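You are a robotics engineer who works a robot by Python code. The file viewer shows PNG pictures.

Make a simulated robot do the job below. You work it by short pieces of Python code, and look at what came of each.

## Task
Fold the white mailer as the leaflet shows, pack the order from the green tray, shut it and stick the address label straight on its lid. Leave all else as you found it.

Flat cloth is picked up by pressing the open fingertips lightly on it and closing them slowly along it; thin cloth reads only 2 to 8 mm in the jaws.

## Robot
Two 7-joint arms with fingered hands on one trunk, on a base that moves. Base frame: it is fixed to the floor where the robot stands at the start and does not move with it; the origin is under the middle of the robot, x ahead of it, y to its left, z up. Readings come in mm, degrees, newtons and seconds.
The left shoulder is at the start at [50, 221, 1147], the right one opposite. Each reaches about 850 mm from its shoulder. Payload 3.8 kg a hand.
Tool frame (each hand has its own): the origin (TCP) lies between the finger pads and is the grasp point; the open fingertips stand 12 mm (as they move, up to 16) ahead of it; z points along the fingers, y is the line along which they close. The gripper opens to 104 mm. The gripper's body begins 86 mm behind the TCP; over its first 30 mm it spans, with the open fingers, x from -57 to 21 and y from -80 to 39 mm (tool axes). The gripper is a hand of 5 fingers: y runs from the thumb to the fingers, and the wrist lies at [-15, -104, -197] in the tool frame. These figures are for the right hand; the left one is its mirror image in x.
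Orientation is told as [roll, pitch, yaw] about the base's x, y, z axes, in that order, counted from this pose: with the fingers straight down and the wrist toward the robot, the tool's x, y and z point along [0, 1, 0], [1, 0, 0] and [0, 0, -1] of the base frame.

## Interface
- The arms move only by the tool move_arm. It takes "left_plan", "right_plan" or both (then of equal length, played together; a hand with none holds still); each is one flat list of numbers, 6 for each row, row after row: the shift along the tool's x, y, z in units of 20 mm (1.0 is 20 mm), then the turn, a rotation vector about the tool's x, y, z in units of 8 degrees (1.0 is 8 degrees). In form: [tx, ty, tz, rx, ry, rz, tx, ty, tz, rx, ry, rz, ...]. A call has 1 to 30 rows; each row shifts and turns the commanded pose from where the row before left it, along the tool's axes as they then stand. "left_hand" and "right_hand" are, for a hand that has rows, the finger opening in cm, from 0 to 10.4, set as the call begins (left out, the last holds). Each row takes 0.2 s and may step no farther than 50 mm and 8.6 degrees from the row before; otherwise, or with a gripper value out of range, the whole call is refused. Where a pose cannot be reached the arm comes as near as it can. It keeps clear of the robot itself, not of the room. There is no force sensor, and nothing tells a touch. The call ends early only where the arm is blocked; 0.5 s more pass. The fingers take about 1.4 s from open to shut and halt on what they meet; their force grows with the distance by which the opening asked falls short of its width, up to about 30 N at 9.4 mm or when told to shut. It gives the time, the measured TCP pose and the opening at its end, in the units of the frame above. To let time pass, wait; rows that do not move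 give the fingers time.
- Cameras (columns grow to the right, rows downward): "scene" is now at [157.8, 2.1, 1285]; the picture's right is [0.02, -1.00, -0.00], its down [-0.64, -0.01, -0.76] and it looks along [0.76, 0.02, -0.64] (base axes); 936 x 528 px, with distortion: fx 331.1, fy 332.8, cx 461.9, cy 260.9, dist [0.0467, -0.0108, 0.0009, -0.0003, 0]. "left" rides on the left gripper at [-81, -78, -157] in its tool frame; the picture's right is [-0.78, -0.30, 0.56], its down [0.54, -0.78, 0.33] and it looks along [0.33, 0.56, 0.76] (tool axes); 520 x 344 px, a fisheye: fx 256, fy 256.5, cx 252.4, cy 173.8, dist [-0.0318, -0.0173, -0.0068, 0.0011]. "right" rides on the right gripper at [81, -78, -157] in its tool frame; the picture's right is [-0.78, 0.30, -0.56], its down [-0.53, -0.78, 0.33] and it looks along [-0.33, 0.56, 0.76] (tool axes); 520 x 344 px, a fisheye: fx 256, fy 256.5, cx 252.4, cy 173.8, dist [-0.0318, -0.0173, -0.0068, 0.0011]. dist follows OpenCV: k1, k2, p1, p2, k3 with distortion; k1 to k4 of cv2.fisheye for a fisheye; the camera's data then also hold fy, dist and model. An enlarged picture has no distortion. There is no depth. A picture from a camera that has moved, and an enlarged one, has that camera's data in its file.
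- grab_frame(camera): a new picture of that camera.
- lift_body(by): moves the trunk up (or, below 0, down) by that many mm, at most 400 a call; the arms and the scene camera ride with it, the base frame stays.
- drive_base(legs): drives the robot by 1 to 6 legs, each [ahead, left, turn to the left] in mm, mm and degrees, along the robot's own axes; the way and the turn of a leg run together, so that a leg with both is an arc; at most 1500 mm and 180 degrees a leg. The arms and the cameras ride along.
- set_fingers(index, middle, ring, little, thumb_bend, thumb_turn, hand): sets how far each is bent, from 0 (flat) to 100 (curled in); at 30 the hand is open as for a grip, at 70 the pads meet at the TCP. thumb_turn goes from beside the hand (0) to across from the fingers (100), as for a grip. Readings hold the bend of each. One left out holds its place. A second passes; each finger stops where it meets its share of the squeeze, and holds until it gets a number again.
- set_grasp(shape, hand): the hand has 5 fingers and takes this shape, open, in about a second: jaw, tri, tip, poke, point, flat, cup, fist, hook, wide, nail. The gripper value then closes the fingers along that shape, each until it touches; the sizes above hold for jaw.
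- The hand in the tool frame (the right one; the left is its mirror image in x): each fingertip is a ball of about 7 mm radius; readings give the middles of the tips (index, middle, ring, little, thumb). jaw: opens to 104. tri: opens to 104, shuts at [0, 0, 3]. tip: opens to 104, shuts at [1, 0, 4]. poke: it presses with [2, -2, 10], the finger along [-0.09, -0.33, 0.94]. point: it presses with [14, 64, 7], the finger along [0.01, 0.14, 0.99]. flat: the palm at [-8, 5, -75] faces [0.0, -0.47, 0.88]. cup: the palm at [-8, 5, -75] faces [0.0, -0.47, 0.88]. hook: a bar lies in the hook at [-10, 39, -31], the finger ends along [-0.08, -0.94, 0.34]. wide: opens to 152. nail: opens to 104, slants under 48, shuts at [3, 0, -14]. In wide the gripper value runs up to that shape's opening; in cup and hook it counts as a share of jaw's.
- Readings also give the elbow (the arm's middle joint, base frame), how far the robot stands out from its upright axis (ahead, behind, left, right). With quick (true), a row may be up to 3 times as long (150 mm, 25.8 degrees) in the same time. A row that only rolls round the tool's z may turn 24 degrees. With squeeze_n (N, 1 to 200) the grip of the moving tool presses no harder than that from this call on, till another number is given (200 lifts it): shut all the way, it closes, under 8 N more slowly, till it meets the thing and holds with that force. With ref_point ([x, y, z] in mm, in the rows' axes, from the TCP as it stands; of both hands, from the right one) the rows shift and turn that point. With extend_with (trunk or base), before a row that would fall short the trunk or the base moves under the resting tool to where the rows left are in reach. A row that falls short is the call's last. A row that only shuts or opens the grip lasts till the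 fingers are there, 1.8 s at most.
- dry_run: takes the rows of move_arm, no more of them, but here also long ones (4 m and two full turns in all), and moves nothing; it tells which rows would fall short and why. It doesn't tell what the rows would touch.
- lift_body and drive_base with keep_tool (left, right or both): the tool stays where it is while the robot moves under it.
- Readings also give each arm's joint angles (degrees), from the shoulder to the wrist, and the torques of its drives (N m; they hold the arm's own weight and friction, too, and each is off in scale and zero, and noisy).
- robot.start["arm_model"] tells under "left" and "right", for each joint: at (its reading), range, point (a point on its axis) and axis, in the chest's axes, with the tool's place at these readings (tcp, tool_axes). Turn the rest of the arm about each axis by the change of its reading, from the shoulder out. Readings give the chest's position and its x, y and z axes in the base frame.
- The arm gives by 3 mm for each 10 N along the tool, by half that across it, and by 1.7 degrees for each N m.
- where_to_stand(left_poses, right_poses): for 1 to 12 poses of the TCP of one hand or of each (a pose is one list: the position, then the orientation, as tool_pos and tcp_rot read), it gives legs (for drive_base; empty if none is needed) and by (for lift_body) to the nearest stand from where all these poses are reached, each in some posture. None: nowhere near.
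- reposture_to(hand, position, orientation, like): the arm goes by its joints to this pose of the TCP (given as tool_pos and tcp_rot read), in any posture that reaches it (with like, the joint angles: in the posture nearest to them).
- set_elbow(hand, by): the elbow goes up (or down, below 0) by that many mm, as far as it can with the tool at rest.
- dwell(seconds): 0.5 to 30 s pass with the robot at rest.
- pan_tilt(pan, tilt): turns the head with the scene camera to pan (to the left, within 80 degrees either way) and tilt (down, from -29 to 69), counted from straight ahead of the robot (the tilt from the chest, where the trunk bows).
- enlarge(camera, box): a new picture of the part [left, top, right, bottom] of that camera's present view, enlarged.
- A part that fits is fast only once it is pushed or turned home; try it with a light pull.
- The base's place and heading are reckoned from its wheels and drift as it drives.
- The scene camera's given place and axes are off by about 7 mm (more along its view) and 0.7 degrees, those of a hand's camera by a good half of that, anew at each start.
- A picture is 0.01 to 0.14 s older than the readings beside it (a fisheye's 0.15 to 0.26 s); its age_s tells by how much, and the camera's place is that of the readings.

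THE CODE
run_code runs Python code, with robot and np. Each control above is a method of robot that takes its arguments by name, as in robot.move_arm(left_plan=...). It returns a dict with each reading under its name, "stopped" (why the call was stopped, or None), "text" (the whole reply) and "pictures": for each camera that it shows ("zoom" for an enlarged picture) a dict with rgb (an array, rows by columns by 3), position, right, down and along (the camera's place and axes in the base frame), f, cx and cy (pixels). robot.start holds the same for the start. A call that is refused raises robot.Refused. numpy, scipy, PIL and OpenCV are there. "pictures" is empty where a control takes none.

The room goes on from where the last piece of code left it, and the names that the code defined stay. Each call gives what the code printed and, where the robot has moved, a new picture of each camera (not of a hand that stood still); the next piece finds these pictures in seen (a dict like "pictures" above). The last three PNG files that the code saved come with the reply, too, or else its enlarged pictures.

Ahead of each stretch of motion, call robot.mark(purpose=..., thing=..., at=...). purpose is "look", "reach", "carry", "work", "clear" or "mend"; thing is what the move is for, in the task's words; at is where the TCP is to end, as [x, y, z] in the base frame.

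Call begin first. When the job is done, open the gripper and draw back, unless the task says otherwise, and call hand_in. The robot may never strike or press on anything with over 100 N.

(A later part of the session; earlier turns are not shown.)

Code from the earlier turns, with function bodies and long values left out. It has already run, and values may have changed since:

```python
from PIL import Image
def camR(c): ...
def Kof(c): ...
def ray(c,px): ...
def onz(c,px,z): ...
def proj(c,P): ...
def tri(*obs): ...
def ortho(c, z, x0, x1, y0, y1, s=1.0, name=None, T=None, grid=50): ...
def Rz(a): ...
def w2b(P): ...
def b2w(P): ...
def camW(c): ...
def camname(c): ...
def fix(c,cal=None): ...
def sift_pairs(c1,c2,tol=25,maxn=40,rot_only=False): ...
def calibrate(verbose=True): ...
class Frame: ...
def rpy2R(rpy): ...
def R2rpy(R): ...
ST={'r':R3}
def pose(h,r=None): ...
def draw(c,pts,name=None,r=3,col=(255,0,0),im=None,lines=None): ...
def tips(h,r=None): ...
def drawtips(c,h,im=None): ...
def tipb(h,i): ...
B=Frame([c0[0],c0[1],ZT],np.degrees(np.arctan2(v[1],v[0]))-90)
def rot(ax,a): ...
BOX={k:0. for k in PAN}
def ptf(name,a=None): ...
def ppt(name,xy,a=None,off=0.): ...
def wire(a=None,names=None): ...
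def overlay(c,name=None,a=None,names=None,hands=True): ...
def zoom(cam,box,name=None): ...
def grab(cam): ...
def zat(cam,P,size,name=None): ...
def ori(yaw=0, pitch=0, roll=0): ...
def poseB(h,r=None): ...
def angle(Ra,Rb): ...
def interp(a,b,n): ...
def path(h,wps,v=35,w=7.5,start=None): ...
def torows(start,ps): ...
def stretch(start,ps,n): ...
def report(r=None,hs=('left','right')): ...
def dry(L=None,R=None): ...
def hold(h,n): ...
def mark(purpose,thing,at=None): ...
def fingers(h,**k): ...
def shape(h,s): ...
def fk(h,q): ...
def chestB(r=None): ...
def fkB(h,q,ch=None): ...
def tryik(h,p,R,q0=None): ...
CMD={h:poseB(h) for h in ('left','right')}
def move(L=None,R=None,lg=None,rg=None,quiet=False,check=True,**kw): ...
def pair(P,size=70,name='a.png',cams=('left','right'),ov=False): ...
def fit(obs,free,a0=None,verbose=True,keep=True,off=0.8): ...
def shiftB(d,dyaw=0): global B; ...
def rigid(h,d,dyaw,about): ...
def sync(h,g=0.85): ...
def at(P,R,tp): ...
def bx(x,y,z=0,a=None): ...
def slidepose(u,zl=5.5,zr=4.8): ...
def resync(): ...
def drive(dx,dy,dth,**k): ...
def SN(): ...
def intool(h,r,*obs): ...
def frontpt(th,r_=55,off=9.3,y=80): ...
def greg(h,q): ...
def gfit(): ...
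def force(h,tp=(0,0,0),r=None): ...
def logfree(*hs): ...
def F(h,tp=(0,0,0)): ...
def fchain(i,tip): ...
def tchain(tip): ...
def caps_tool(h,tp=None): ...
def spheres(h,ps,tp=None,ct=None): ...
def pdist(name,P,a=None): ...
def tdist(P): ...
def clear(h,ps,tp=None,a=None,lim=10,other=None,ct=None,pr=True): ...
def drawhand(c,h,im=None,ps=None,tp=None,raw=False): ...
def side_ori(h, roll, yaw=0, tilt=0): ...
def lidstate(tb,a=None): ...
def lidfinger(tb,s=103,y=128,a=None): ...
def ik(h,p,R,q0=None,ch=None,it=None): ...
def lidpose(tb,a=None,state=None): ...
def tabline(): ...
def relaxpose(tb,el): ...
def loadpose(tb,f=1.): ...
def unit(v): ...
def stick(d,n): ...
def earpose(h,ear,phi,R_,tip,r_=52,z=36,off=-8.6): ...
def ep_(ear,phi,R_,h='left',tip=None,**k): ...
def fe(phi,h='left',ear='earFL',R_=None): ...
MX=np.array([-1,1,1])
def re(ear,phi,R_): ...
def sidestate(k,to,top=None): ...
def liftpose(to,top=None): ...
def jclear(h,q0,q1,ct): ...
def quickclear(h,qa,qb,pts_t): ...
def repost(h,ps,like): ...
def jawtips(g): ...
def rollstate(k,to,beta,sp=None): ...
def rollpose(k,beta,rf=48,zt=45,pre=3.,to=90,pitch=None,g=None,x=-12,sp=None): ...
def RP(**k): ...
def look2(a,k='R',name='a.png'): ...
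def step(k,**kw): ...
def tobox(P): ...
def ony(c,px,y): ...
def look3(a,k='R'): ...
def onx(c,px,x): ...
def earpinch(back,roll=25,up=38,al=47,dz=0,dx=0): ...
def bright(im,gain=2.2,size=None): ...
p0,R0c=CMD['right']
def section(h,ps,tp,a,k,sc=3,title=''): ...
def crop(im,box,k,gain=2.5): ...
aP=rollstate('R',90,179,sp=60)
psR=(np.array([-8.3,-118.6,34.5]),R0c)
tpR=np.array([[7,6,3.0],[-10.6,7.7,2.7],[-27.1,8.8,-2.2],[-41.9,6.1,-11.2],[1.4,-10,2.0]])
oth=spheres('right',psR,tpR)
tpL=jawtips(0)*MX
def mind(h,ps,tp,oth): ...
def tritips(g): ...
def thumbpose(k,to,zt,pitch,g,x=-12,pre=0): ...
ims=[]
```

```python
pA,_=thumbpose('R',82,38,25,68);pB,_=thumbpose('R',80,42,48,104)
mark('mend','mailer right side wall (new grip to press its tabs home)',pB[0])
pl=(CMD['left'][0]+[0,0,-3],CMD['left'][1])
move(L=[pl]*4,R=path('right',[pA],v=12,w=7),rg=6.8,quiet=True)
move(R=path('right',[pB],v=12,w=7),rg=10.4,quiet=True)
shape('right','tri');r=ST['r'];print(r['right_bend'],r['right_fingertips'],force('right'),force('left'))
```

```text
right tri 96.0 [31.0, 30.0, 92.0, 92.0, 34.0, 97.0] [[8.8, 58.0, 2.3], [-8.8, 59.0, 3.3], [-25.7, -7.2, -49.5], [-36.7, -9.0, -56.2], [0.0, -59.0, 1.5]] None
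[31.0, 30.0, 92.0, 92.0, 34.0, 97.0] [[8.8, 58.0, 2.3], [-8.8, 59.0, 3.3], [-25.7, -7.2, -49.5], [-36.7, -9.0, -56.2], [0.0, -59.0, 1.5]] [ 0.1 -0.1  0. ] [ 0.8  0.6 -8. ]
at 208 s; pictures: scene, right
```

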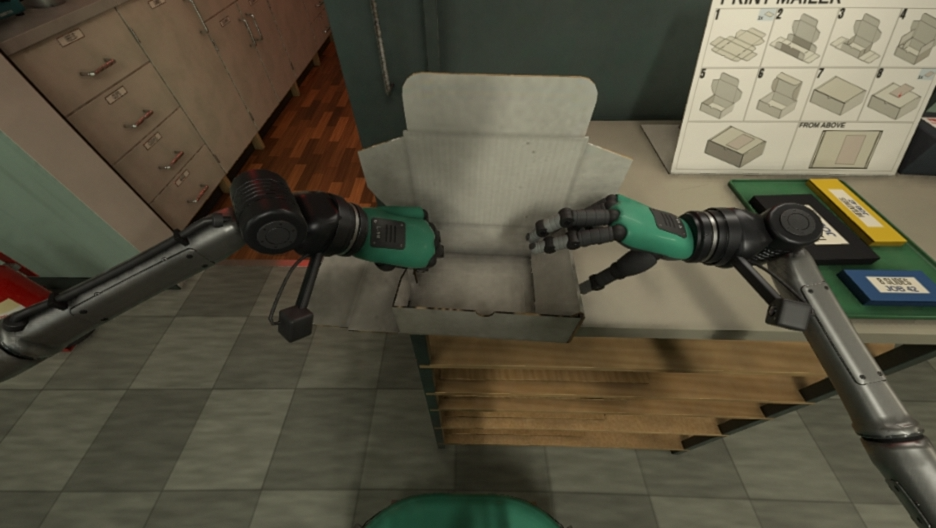

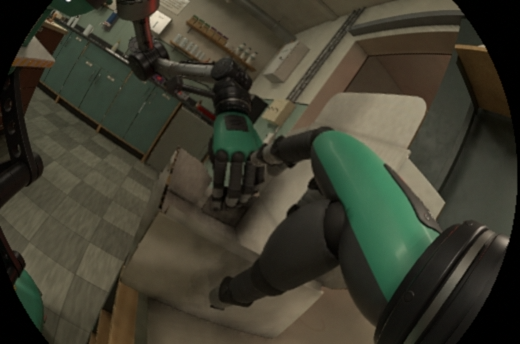

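```python
a=rollstate('R',80,114,36);zC=zat('scene',bx(0,-60,45),380);overlay(zC,'a.png',a)
q5=zat('scene',bx(-72,-115,68),70,'b.png');zA=zat('left',bx(10,-100,60),220);Image.fromarray(overlay(zA,None,a)).resize((900,900)).save('c.png')
```

```text
at 210 s; pictures: a.png, b.png, c.png
```

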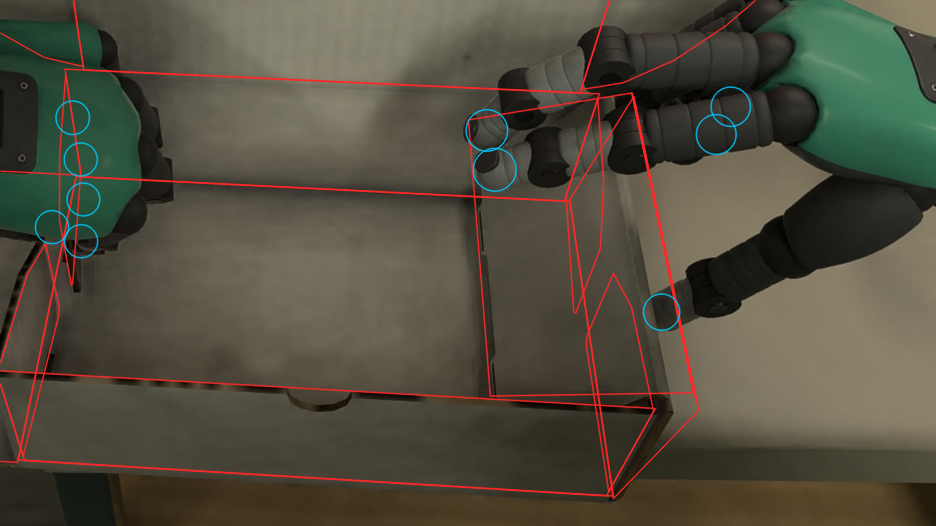

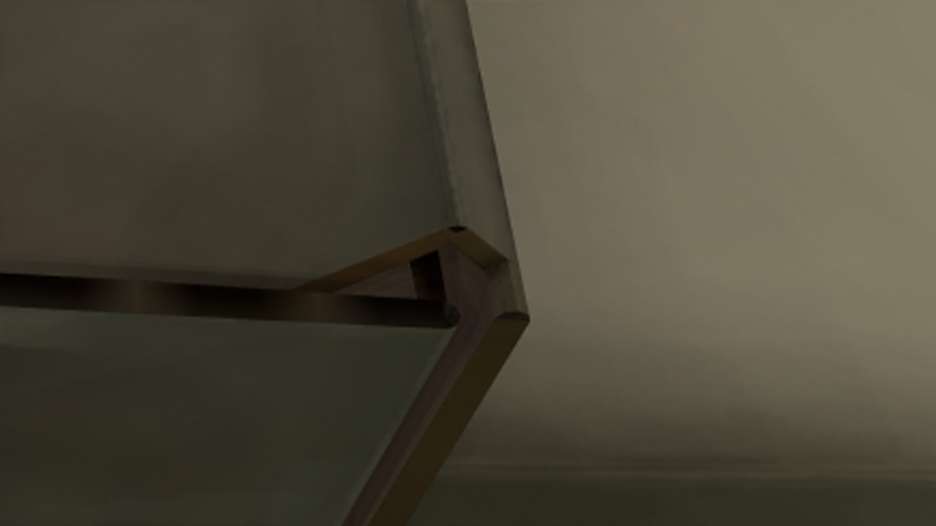

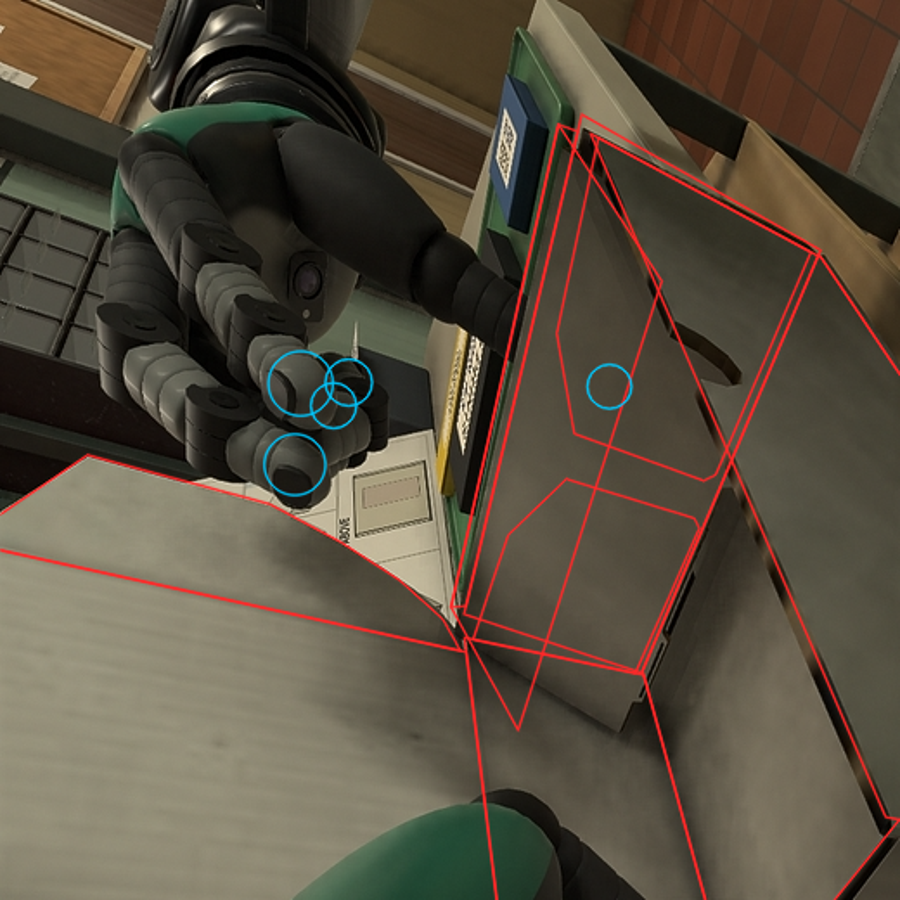

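```python
A=[onx(q5,p,x) for p,x in zip([(508,260),(465,227),(447,229),(295,290)],(-71,-71,-71,-70))]
d=A[1]-A[0];e=A[3]-A[2];print(np.array(A),'spine %.1f len %.1f panel %.1f'%(np.degrees(np.arctan2(d[1],d[2])),np.linalg.norm(d),np.degrees(np.arctan2(e[1],e[2]))))
print(fchain(2,[-25.7,-7.2,-49.5]),fchain(3,[-36.7,-9,-56.2]))
def tritips(g):
    t=jawtips(g);t[0,0]=8.8;t[1,0]=-8.8;t[2]=[-25.7,-7.2,-49.5];t[3]=[-36.7,-9,-56.2];return t
ims=[]
for beta,rf,zt in [(138,26,42),(160,24,43),(179,22,44)]:
    ps,g,a,pt=rollpose('R',beta=beta,sp=beta/3,rf=rf,zt=zt,pre=1);print(beta,ps[0],'g %.0f p %.0f'%(g,pt));clear('right',ps,tritips(g),a,lim=10)
    tp=tritips(g);tp[1]=tp[2]+[14,0,0];ims.append(section('right',ps,tp,a,'R'))
Image.fromarray(np.hstack(ims)).save('a.png')
zC=zat('scene',B.frm(tips('right'))[2],130);im=drawhand(zC,'right') if False else None
```

```text
[[ -71.  -117.3   68.4]
 [ -71.  -113.    72.7]
 [ -71.  -111.8   72.3]
 [ -70.  -103.7   60.8]] spine 45.4 len 6.1 panel 144.8
[array([-28.,  15., -88.]), array([-26.7,  26.5, -33.2]), array([-26. ,   1.7, -36.7]), array([-25.7,  -7.2, -49.5])] [array([-44.,   9., -92.]), array([-40. ,  22.7, -47. ]), array([-37.8,   1.7, -46.3]), array([-36.7,  -9. , -56.2])]
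138 [  -7.8 -115.7   55.3] g 25 p 25
   right outR/thumb3 -0, inR/index3 0, inR/middle3 0, earFR/thumb3 3, spR/ring2 8, inR/ring2 8
160 [  -7.9 -118.8   52.6] g 16 p 18
   right outR/thumb3 -1, inR/index3 0, inR/middle3 0, earFR/thumb3 3, inR/ring2 7, spR/ring2 7, inR/index2 9, earBR/middle3 9, inR/ring3 9
179 [  -8.  -122.    51.8] g 8 p 15
   right outR/thumb3 -1, inR/index3 0, inR/middle3 0, earFR/index3 3, earFR/thumb3 3, earFR/middle3 3, earBR/middle3 4, inR/thumb3 5, outR/index3 6
at 213 s; pictures: a.png
```

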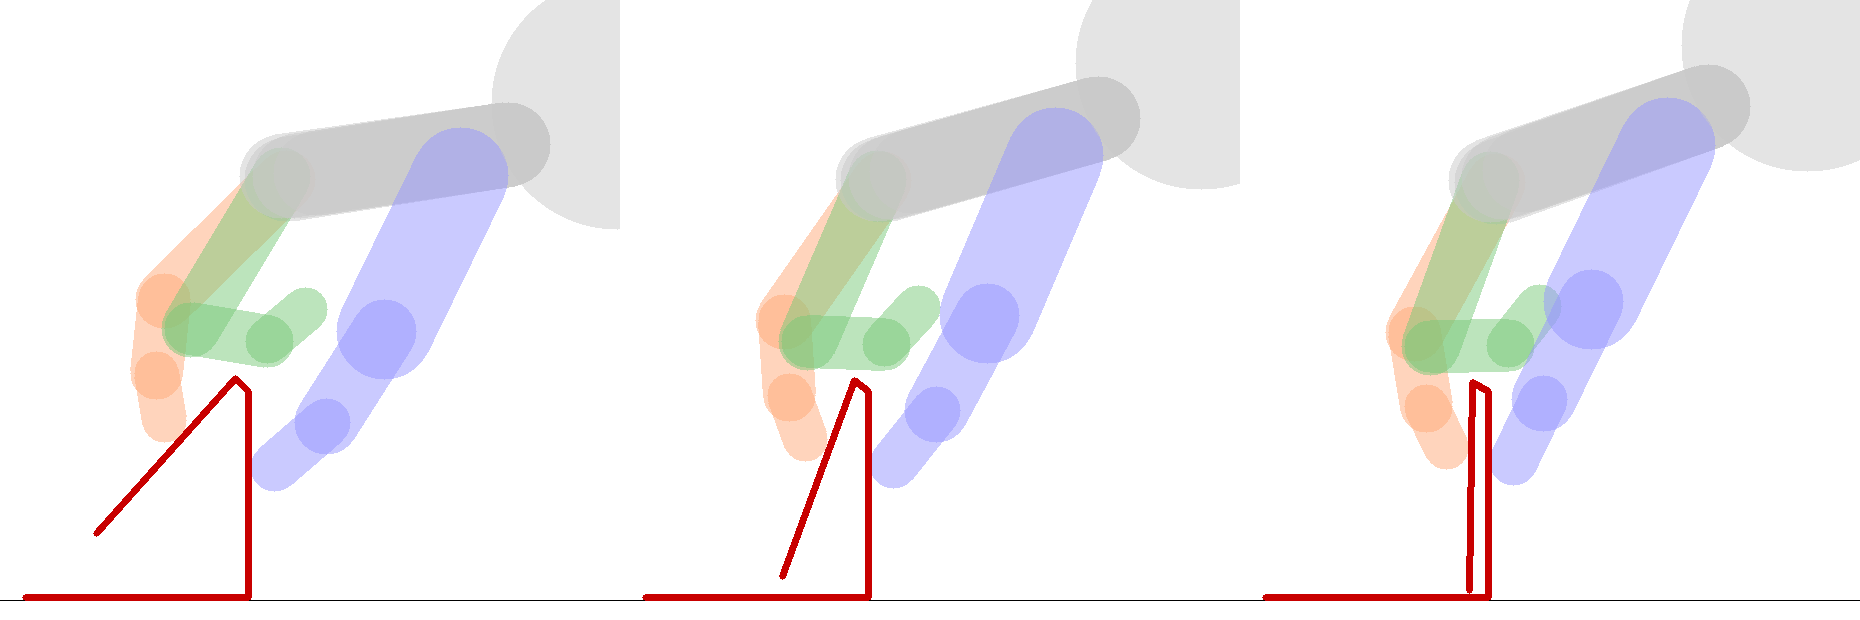

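```python
s1=rollpose('R',beta=142,sp=46,rf=26,zt=43,pre=0);s2=rollpose('R',beta=160,sp=53,rf=25,zt=42,pre=1);s3=rollpose('R',beta=179,sp=60,rf=25,zt=41,pre=1)
w1=(np.array([-7.5,-124,84.]),ori(90+BOX['yaw'],38));w2=(s1[0][0]+[0,-1,1],s1[0][1])
mark('mend','mailer right side wall (pinch it again)',s3[0][0])
move(R=[interp(CMD['right'],w1,2)[0],w1]+path('right',[w2],v=10,w=6,start=w1),rg=3.4,quiet=True)
print(ST['r']['right_finger_gap'],force('right'))
move(R=[s1[0],s2[0]],rg=1.7,squeeze_n=16,quiet=True)
print(ST['r']['right_finger_gap'],force('right'),ST['r']['right_fingertips'])
move(R=[s3[0]]*3,rg=0.3,quiet=True)
print(ST['r']['right_finger_gap'],force('right'),ST['r']['right_fingertips'],poseB('right')[0]-CMD['right'][0],force('left'))
```

```text
36.0 [0.2 0.1 0.5]
23.6 [0.5 0.7 0.4] [[8.5, 17.2, 2.9], [-9.3, 17.3, 2.8], [-25.2, -7.5, -57.1], [-36.3, -8.2, -62.9], [1.1, -15.0, 1.7]]
11.6 [ 0.7  0.8 -0.8] [[8.0, 11.1, 2.7], [-9.3, 10.9, 2.3], [-25.4, -4.8, -64.9], [-36.3, -6.2, -70.1], [-0.2, -9.7, 1.4]] [-0.9  0.2 -1.6] [ 0.3  0.2 -7.6]
at 217 s; pictures: scene, right
```

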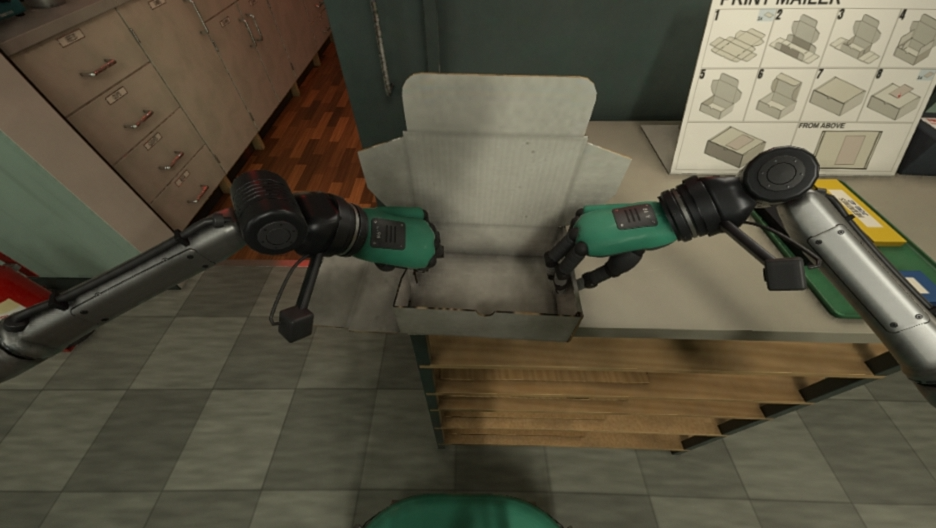

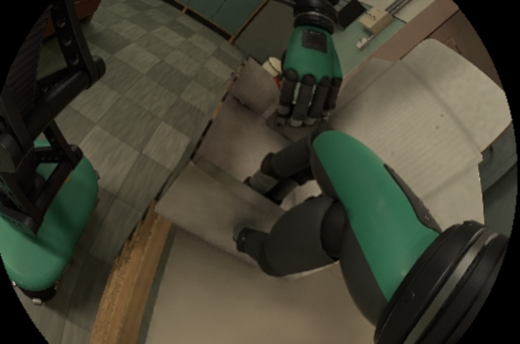

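```python
def look4(k='R'):
    s=1 if k=='L' else -1;oc='left' if k=='R' else 'right'
    zA=zat(oc,bx(30,s*108,38),120);zC=zat('scene',bx(-22,s*106,4),60)
    zD=zat(oc,bx(40,s*106,4),50)
    Image.fromarray(np.hstack([np.array(bright(zA['rgb'],2.2,(800,800))),np.array(bright(zD['rgb'],3,(800,800)))])).save('a.png');bright(zC['rgb'],3).save('b.png');return zA,zC,zD
zA,zC,zD=look4()
```

```text
at 217 s; pictures: a.png, b.png
```

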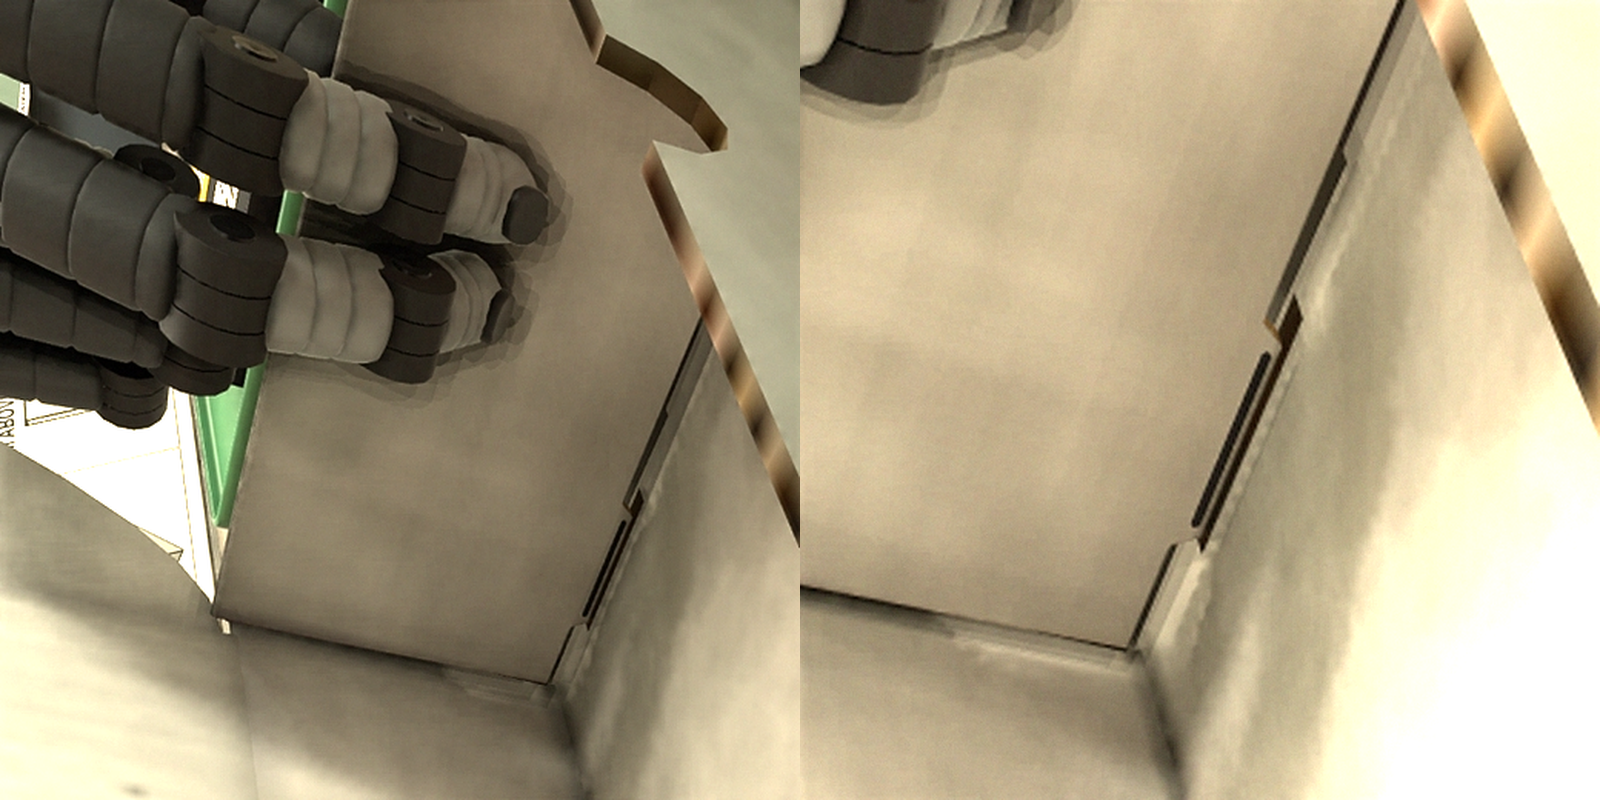

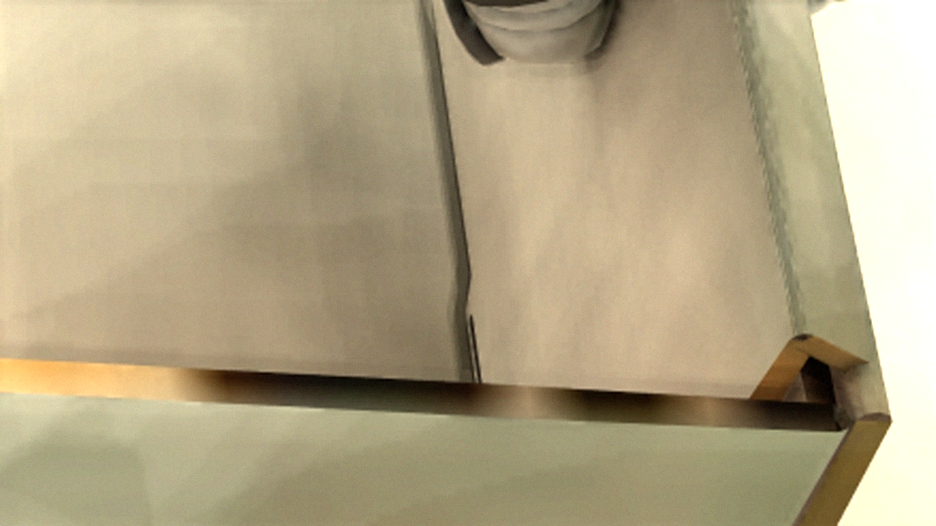

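```python
p0,R0c=CMD['right']
mark('work','mailer right side wall (press tabs home)',p0+[0,0,-8])
move(R=[(p0+np.array([0,0,-d]),R0c) for d in (3,7,11,15,19)],rg=0,squeeze_n=11,quiet=True)
r=ST['r'];print(r['right_finger_gap'],r['right_fingertips'],poseB('right')[0],poseB('right')[0]-CMD['right'][0],force('right'),force('left'))
```

```text
12.5 [[8.0, 11.1, 2.7], [-9.3, 10.9, 2.3], [-25.5, -3.5, -64.6], [-36.3, -6.2, -70.1], [0.0, -7.5, 0.6]] [  -8.4 -122.3   40.4] [-0.5 -0.3 10.6] [ -0.6   3.5 -24.2] [-0.9 -0.9 -7.8]
at 218 s; pictures: scene, right
```

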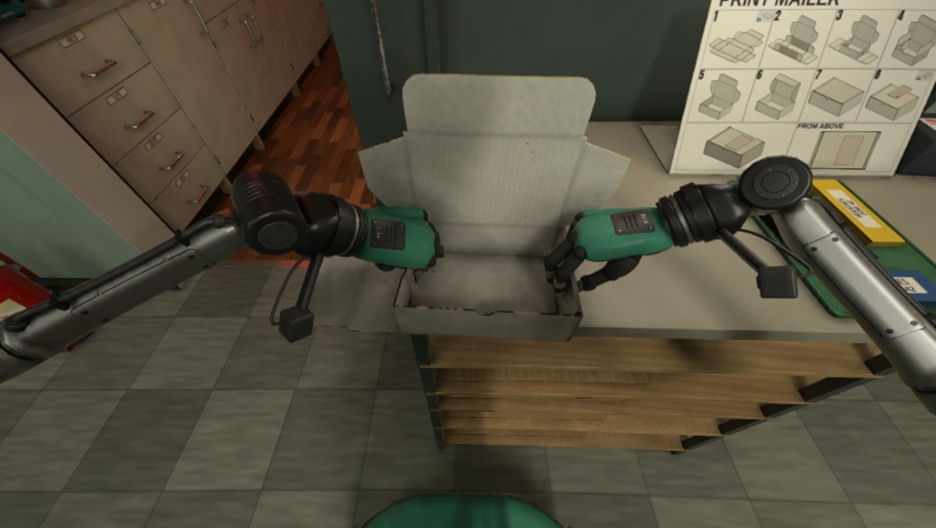

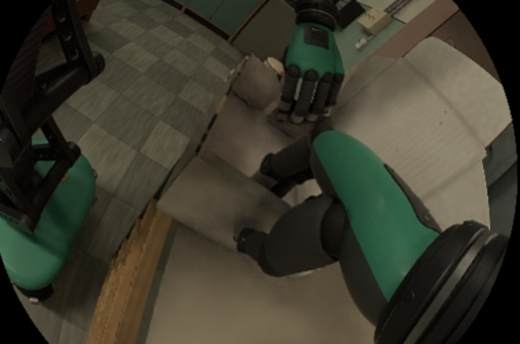

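```python
zA,zC,zD=look4()
```

```text
at 218 s; pictures: a.png, b.png
```

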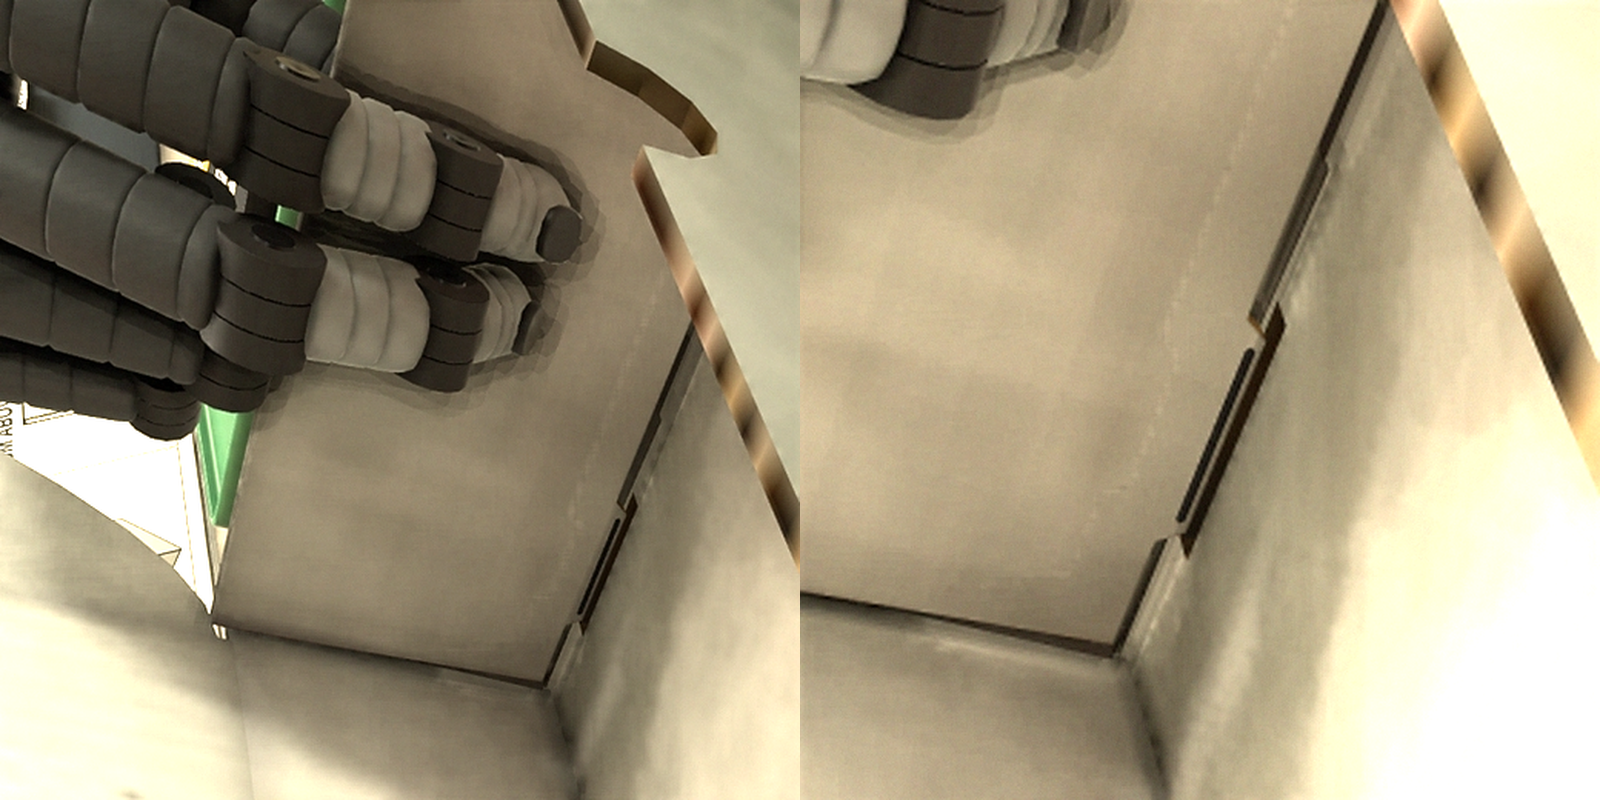

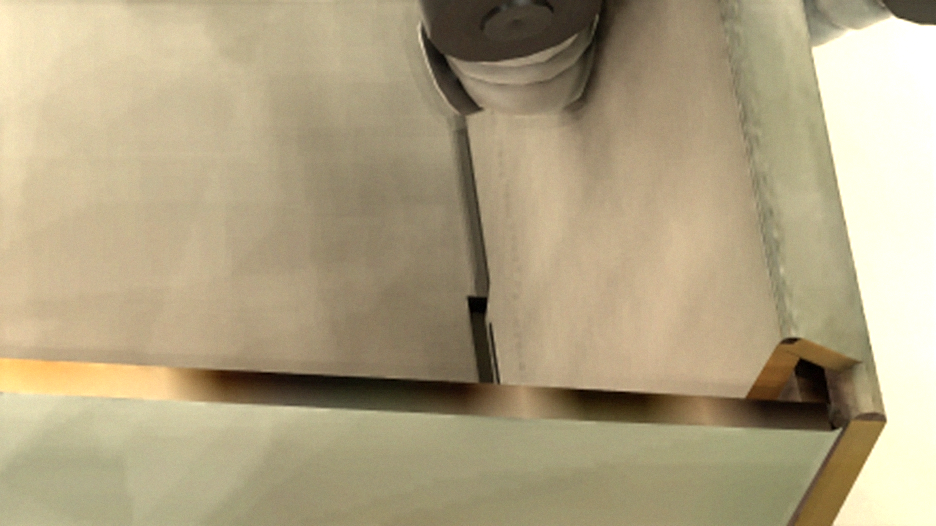

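```python
move(R=[(p0+np.array([0,-0.5,-d]),R0c) for d in (23,27,31)],quiet=True)
r=ST['r'];print(r['right_finger_gap'],r['right_fingertips'],poseB('right')[0],poseB('right')[0]-CMD['right'][0],force('right'),force('left'))
```

```text
12.1 [[8.0, 11.5, 3.9], [-9.3, 10.9, 2.3], [-25.5, -3.5, -64.6], [-36.3, -6.2, -70.1], [0.9, -7.7, 1.3]] [  -7.8 -122.    38.7] [ 0.2  0.4 20.9] [ -1.3   2.5 -42.6] [-4.9  0.4 -5.8]
at 219 s; pictures: scene
```

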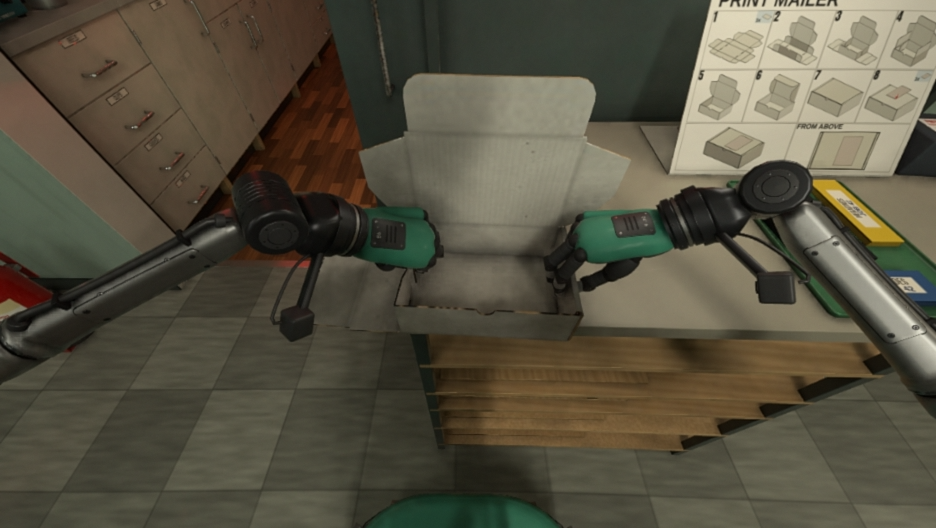

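```python
zA,zC,zD=look4()
```

```text
at 219 s; pictures: a.png, b.png
```

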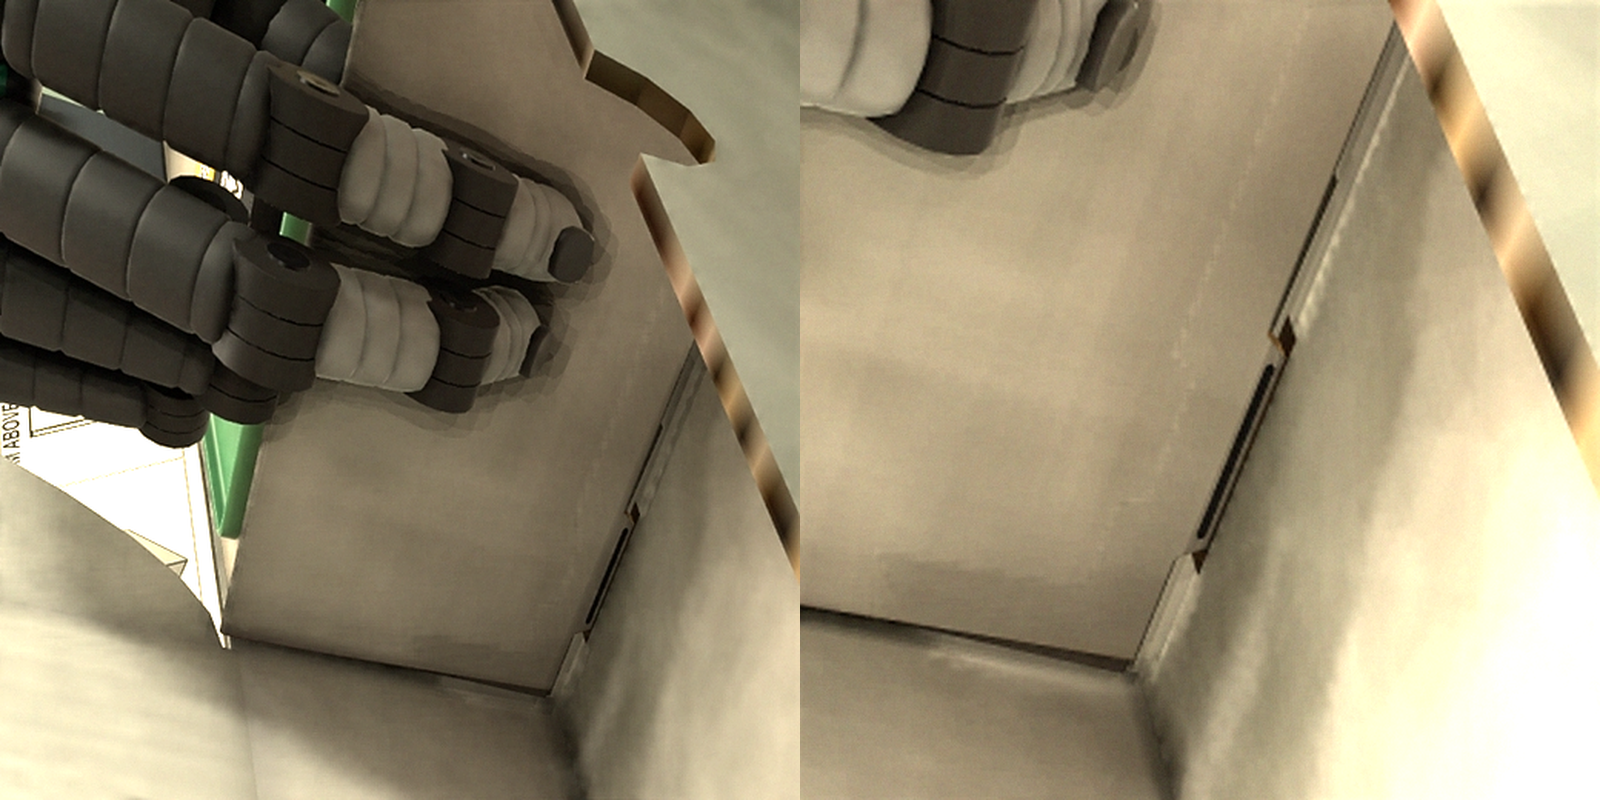

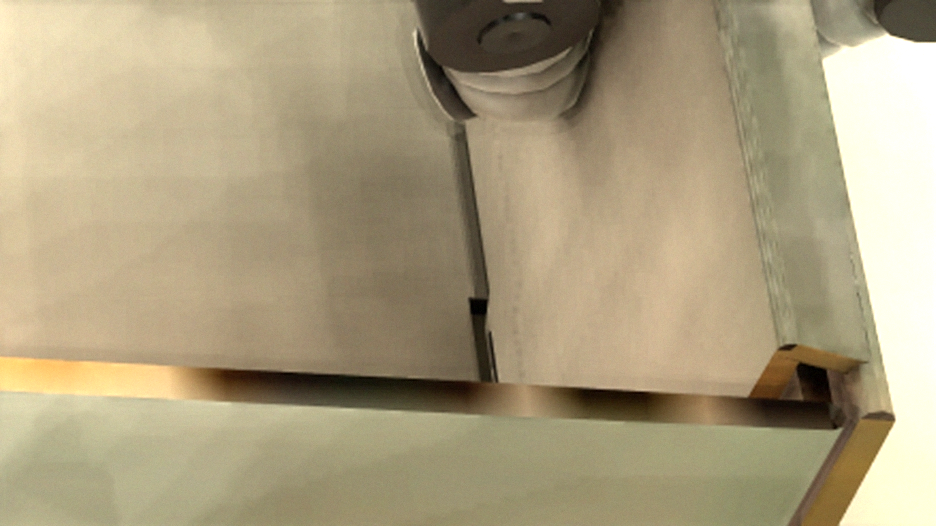

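```python
move(R=[(p0+np.array([0,-0.5,-d]),R0c) for d in (34,37,37,37,37,37,37,37)],quiet=True)
r=ST['r'];print(r['right_finger_gap'],r['right_fingertips'],poseB('right')[0],poseB('right')[0]-CMD['right'][0],force('right'),force('left'))
```

```text
STOPPED stopped in row 3 (right hand): the arm was blocked; the commanded pose is now the measured one ['stopped in row 3 (right hand): the arm was blocked; the commanded pose is now the measured one']
left tcp [34.2 91.9 29.6] err [-1.1 -1.4  1.5] rot [-0.3  0.2  0.1] gap 0.1 bend [69.0, 71.0, 72.0, 73.0, 69.0, 100.0]
   tips [31.2 88.4 22. ] [45.5 88.8 31.9] [57.4 90.7 42.9] [64.2 92.3 60.5] [ 36.  101.1  26.9] 
   q [42.7, 53.7, -47.3, 126.2, 62.3, -55.2, -41.1] tau [8.01, 3.34, 5.05, 2.86, -0.15, 0.26, 0.07]
right tcp [  -3.4 -122.    39.3] err [0. 0. 0.] rot [0. 0. 0.] gap 11.5 bend [67.0, 67.0, 100.0, 100.0, 66.0, 100.0]
   tips [ -11.  -109.6   38.2] [   5.1 -109.5   40.3] [  18.5 -143.2  101.8] [  29.  -147.6  106.9] [  -4.4 -130.3   35. ] 
   q [22.3, 47.6, -15.0, 116.0, 94.9, -76.7, -55.5] tau [8.16, 4.5, 4.23, 3.28, 0.02, 0.22, -0.03]
t 220.3 stopped stopped in row 3 (right hand): the arm was blocked; the commanded pose is now the measured one
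Traceback (most recent call last):
  File "code155", line 1, in <module>
    move(R=[(p0+np.array([0,-0.5,-d]),R0c) for d in (34,37,37,37,37,37,37,37)],quiet=True)
    ~~~~^^^^^^^^^^^^^^^^^^^^^^^^^^^^^^^^^^^^^^^^^^^^^^^^^^^^^^^^^^^^^^^^^^^^^^^^^^^^^^^^^^
  File "code26", line 20, in move
    report(); raise RuntimeError('stopped')
              ^^^^^^^^^^^^^^^^^^^^^^^^^^^^^
RuntimeError: stopped
at 220 s; pictures: scene, right
```

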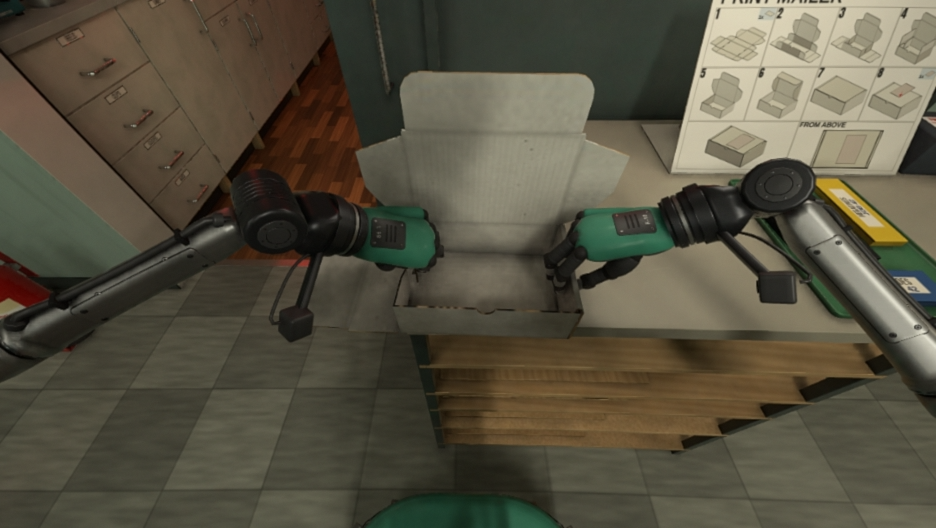

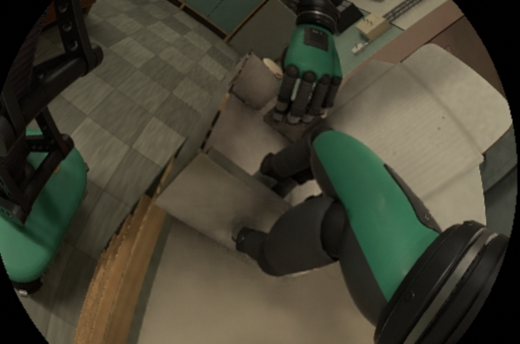

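```python
zA,zC,zD=look4()
```

```text
at 220 s; pictures: a.png, b.png
```

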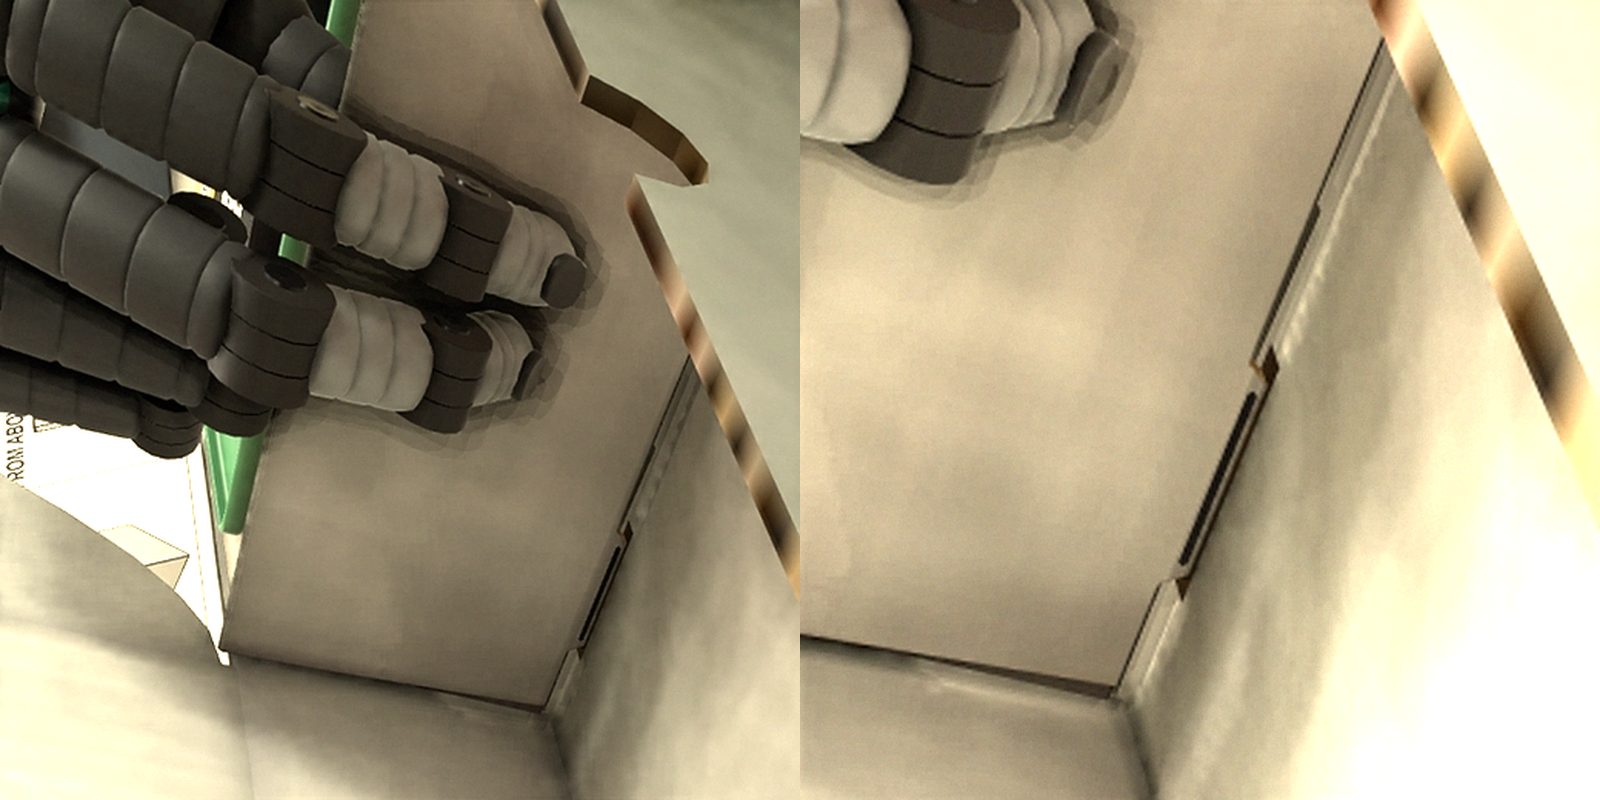

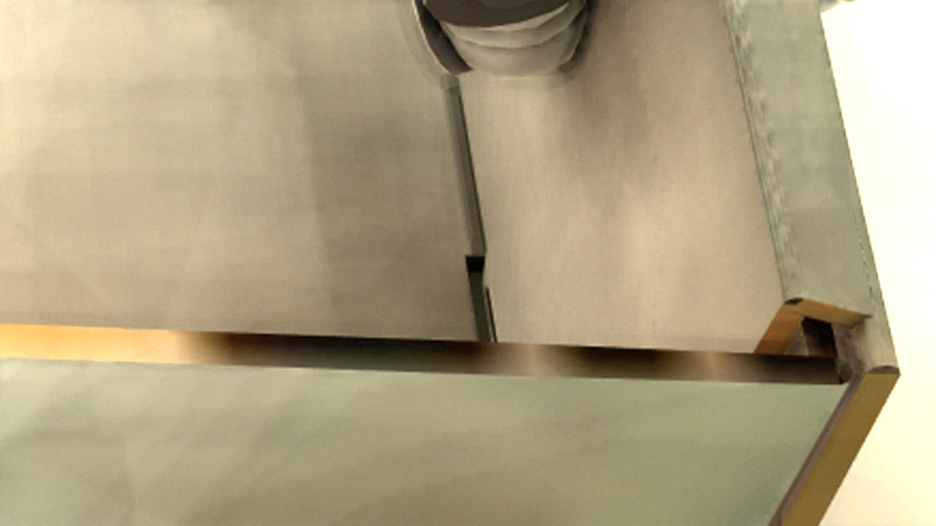

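```python
print(force('right'),force('left'))
p0,R0c=CMD['right']
mark('clear','mailer right side wall',p0+[0,0,6])
move(R=[(p0+np.array([0,0,d]),R0c) for d in (0,0,3,6)],rg=3.0,quiet=True)
r=ST['r'];print(r['right_finger_gap'],r['right_fingertips'],force('right'),force('left'))
```

```text
[-0.2  0.6 -6.3] [ 1.4 -0.4 -5.3]
30.8 [[8.3, 20.9, 3.9], [-8.4, 22.0, 4.1], [-25.5, -7.2, -54.5], [-36.0, -8.4, -62.7], [-0.7, -22.0, 3.1]] [ 0.3  0.1 -0. ] [-1.4 -0.4 -5.4]
at 223 s; pictures: scene, right
```

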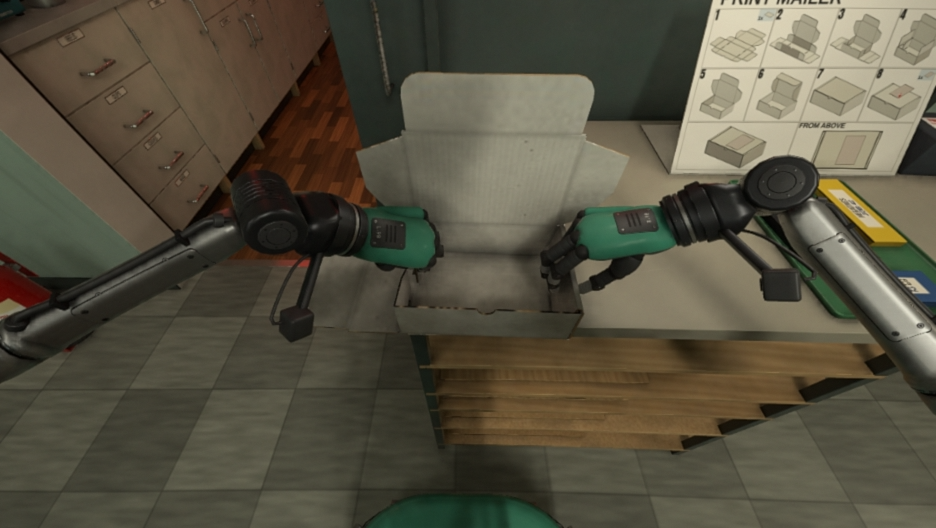

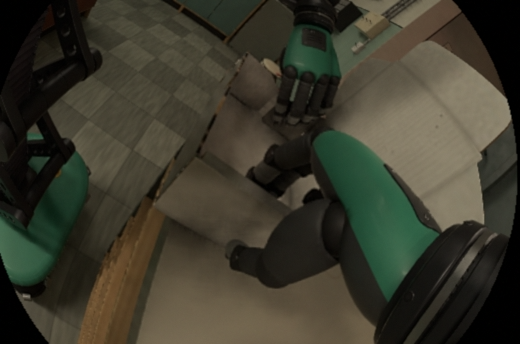

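```python
zA,zC,zD=look4()
```

```text
at 223 s; pictures: a.png, b.png
```

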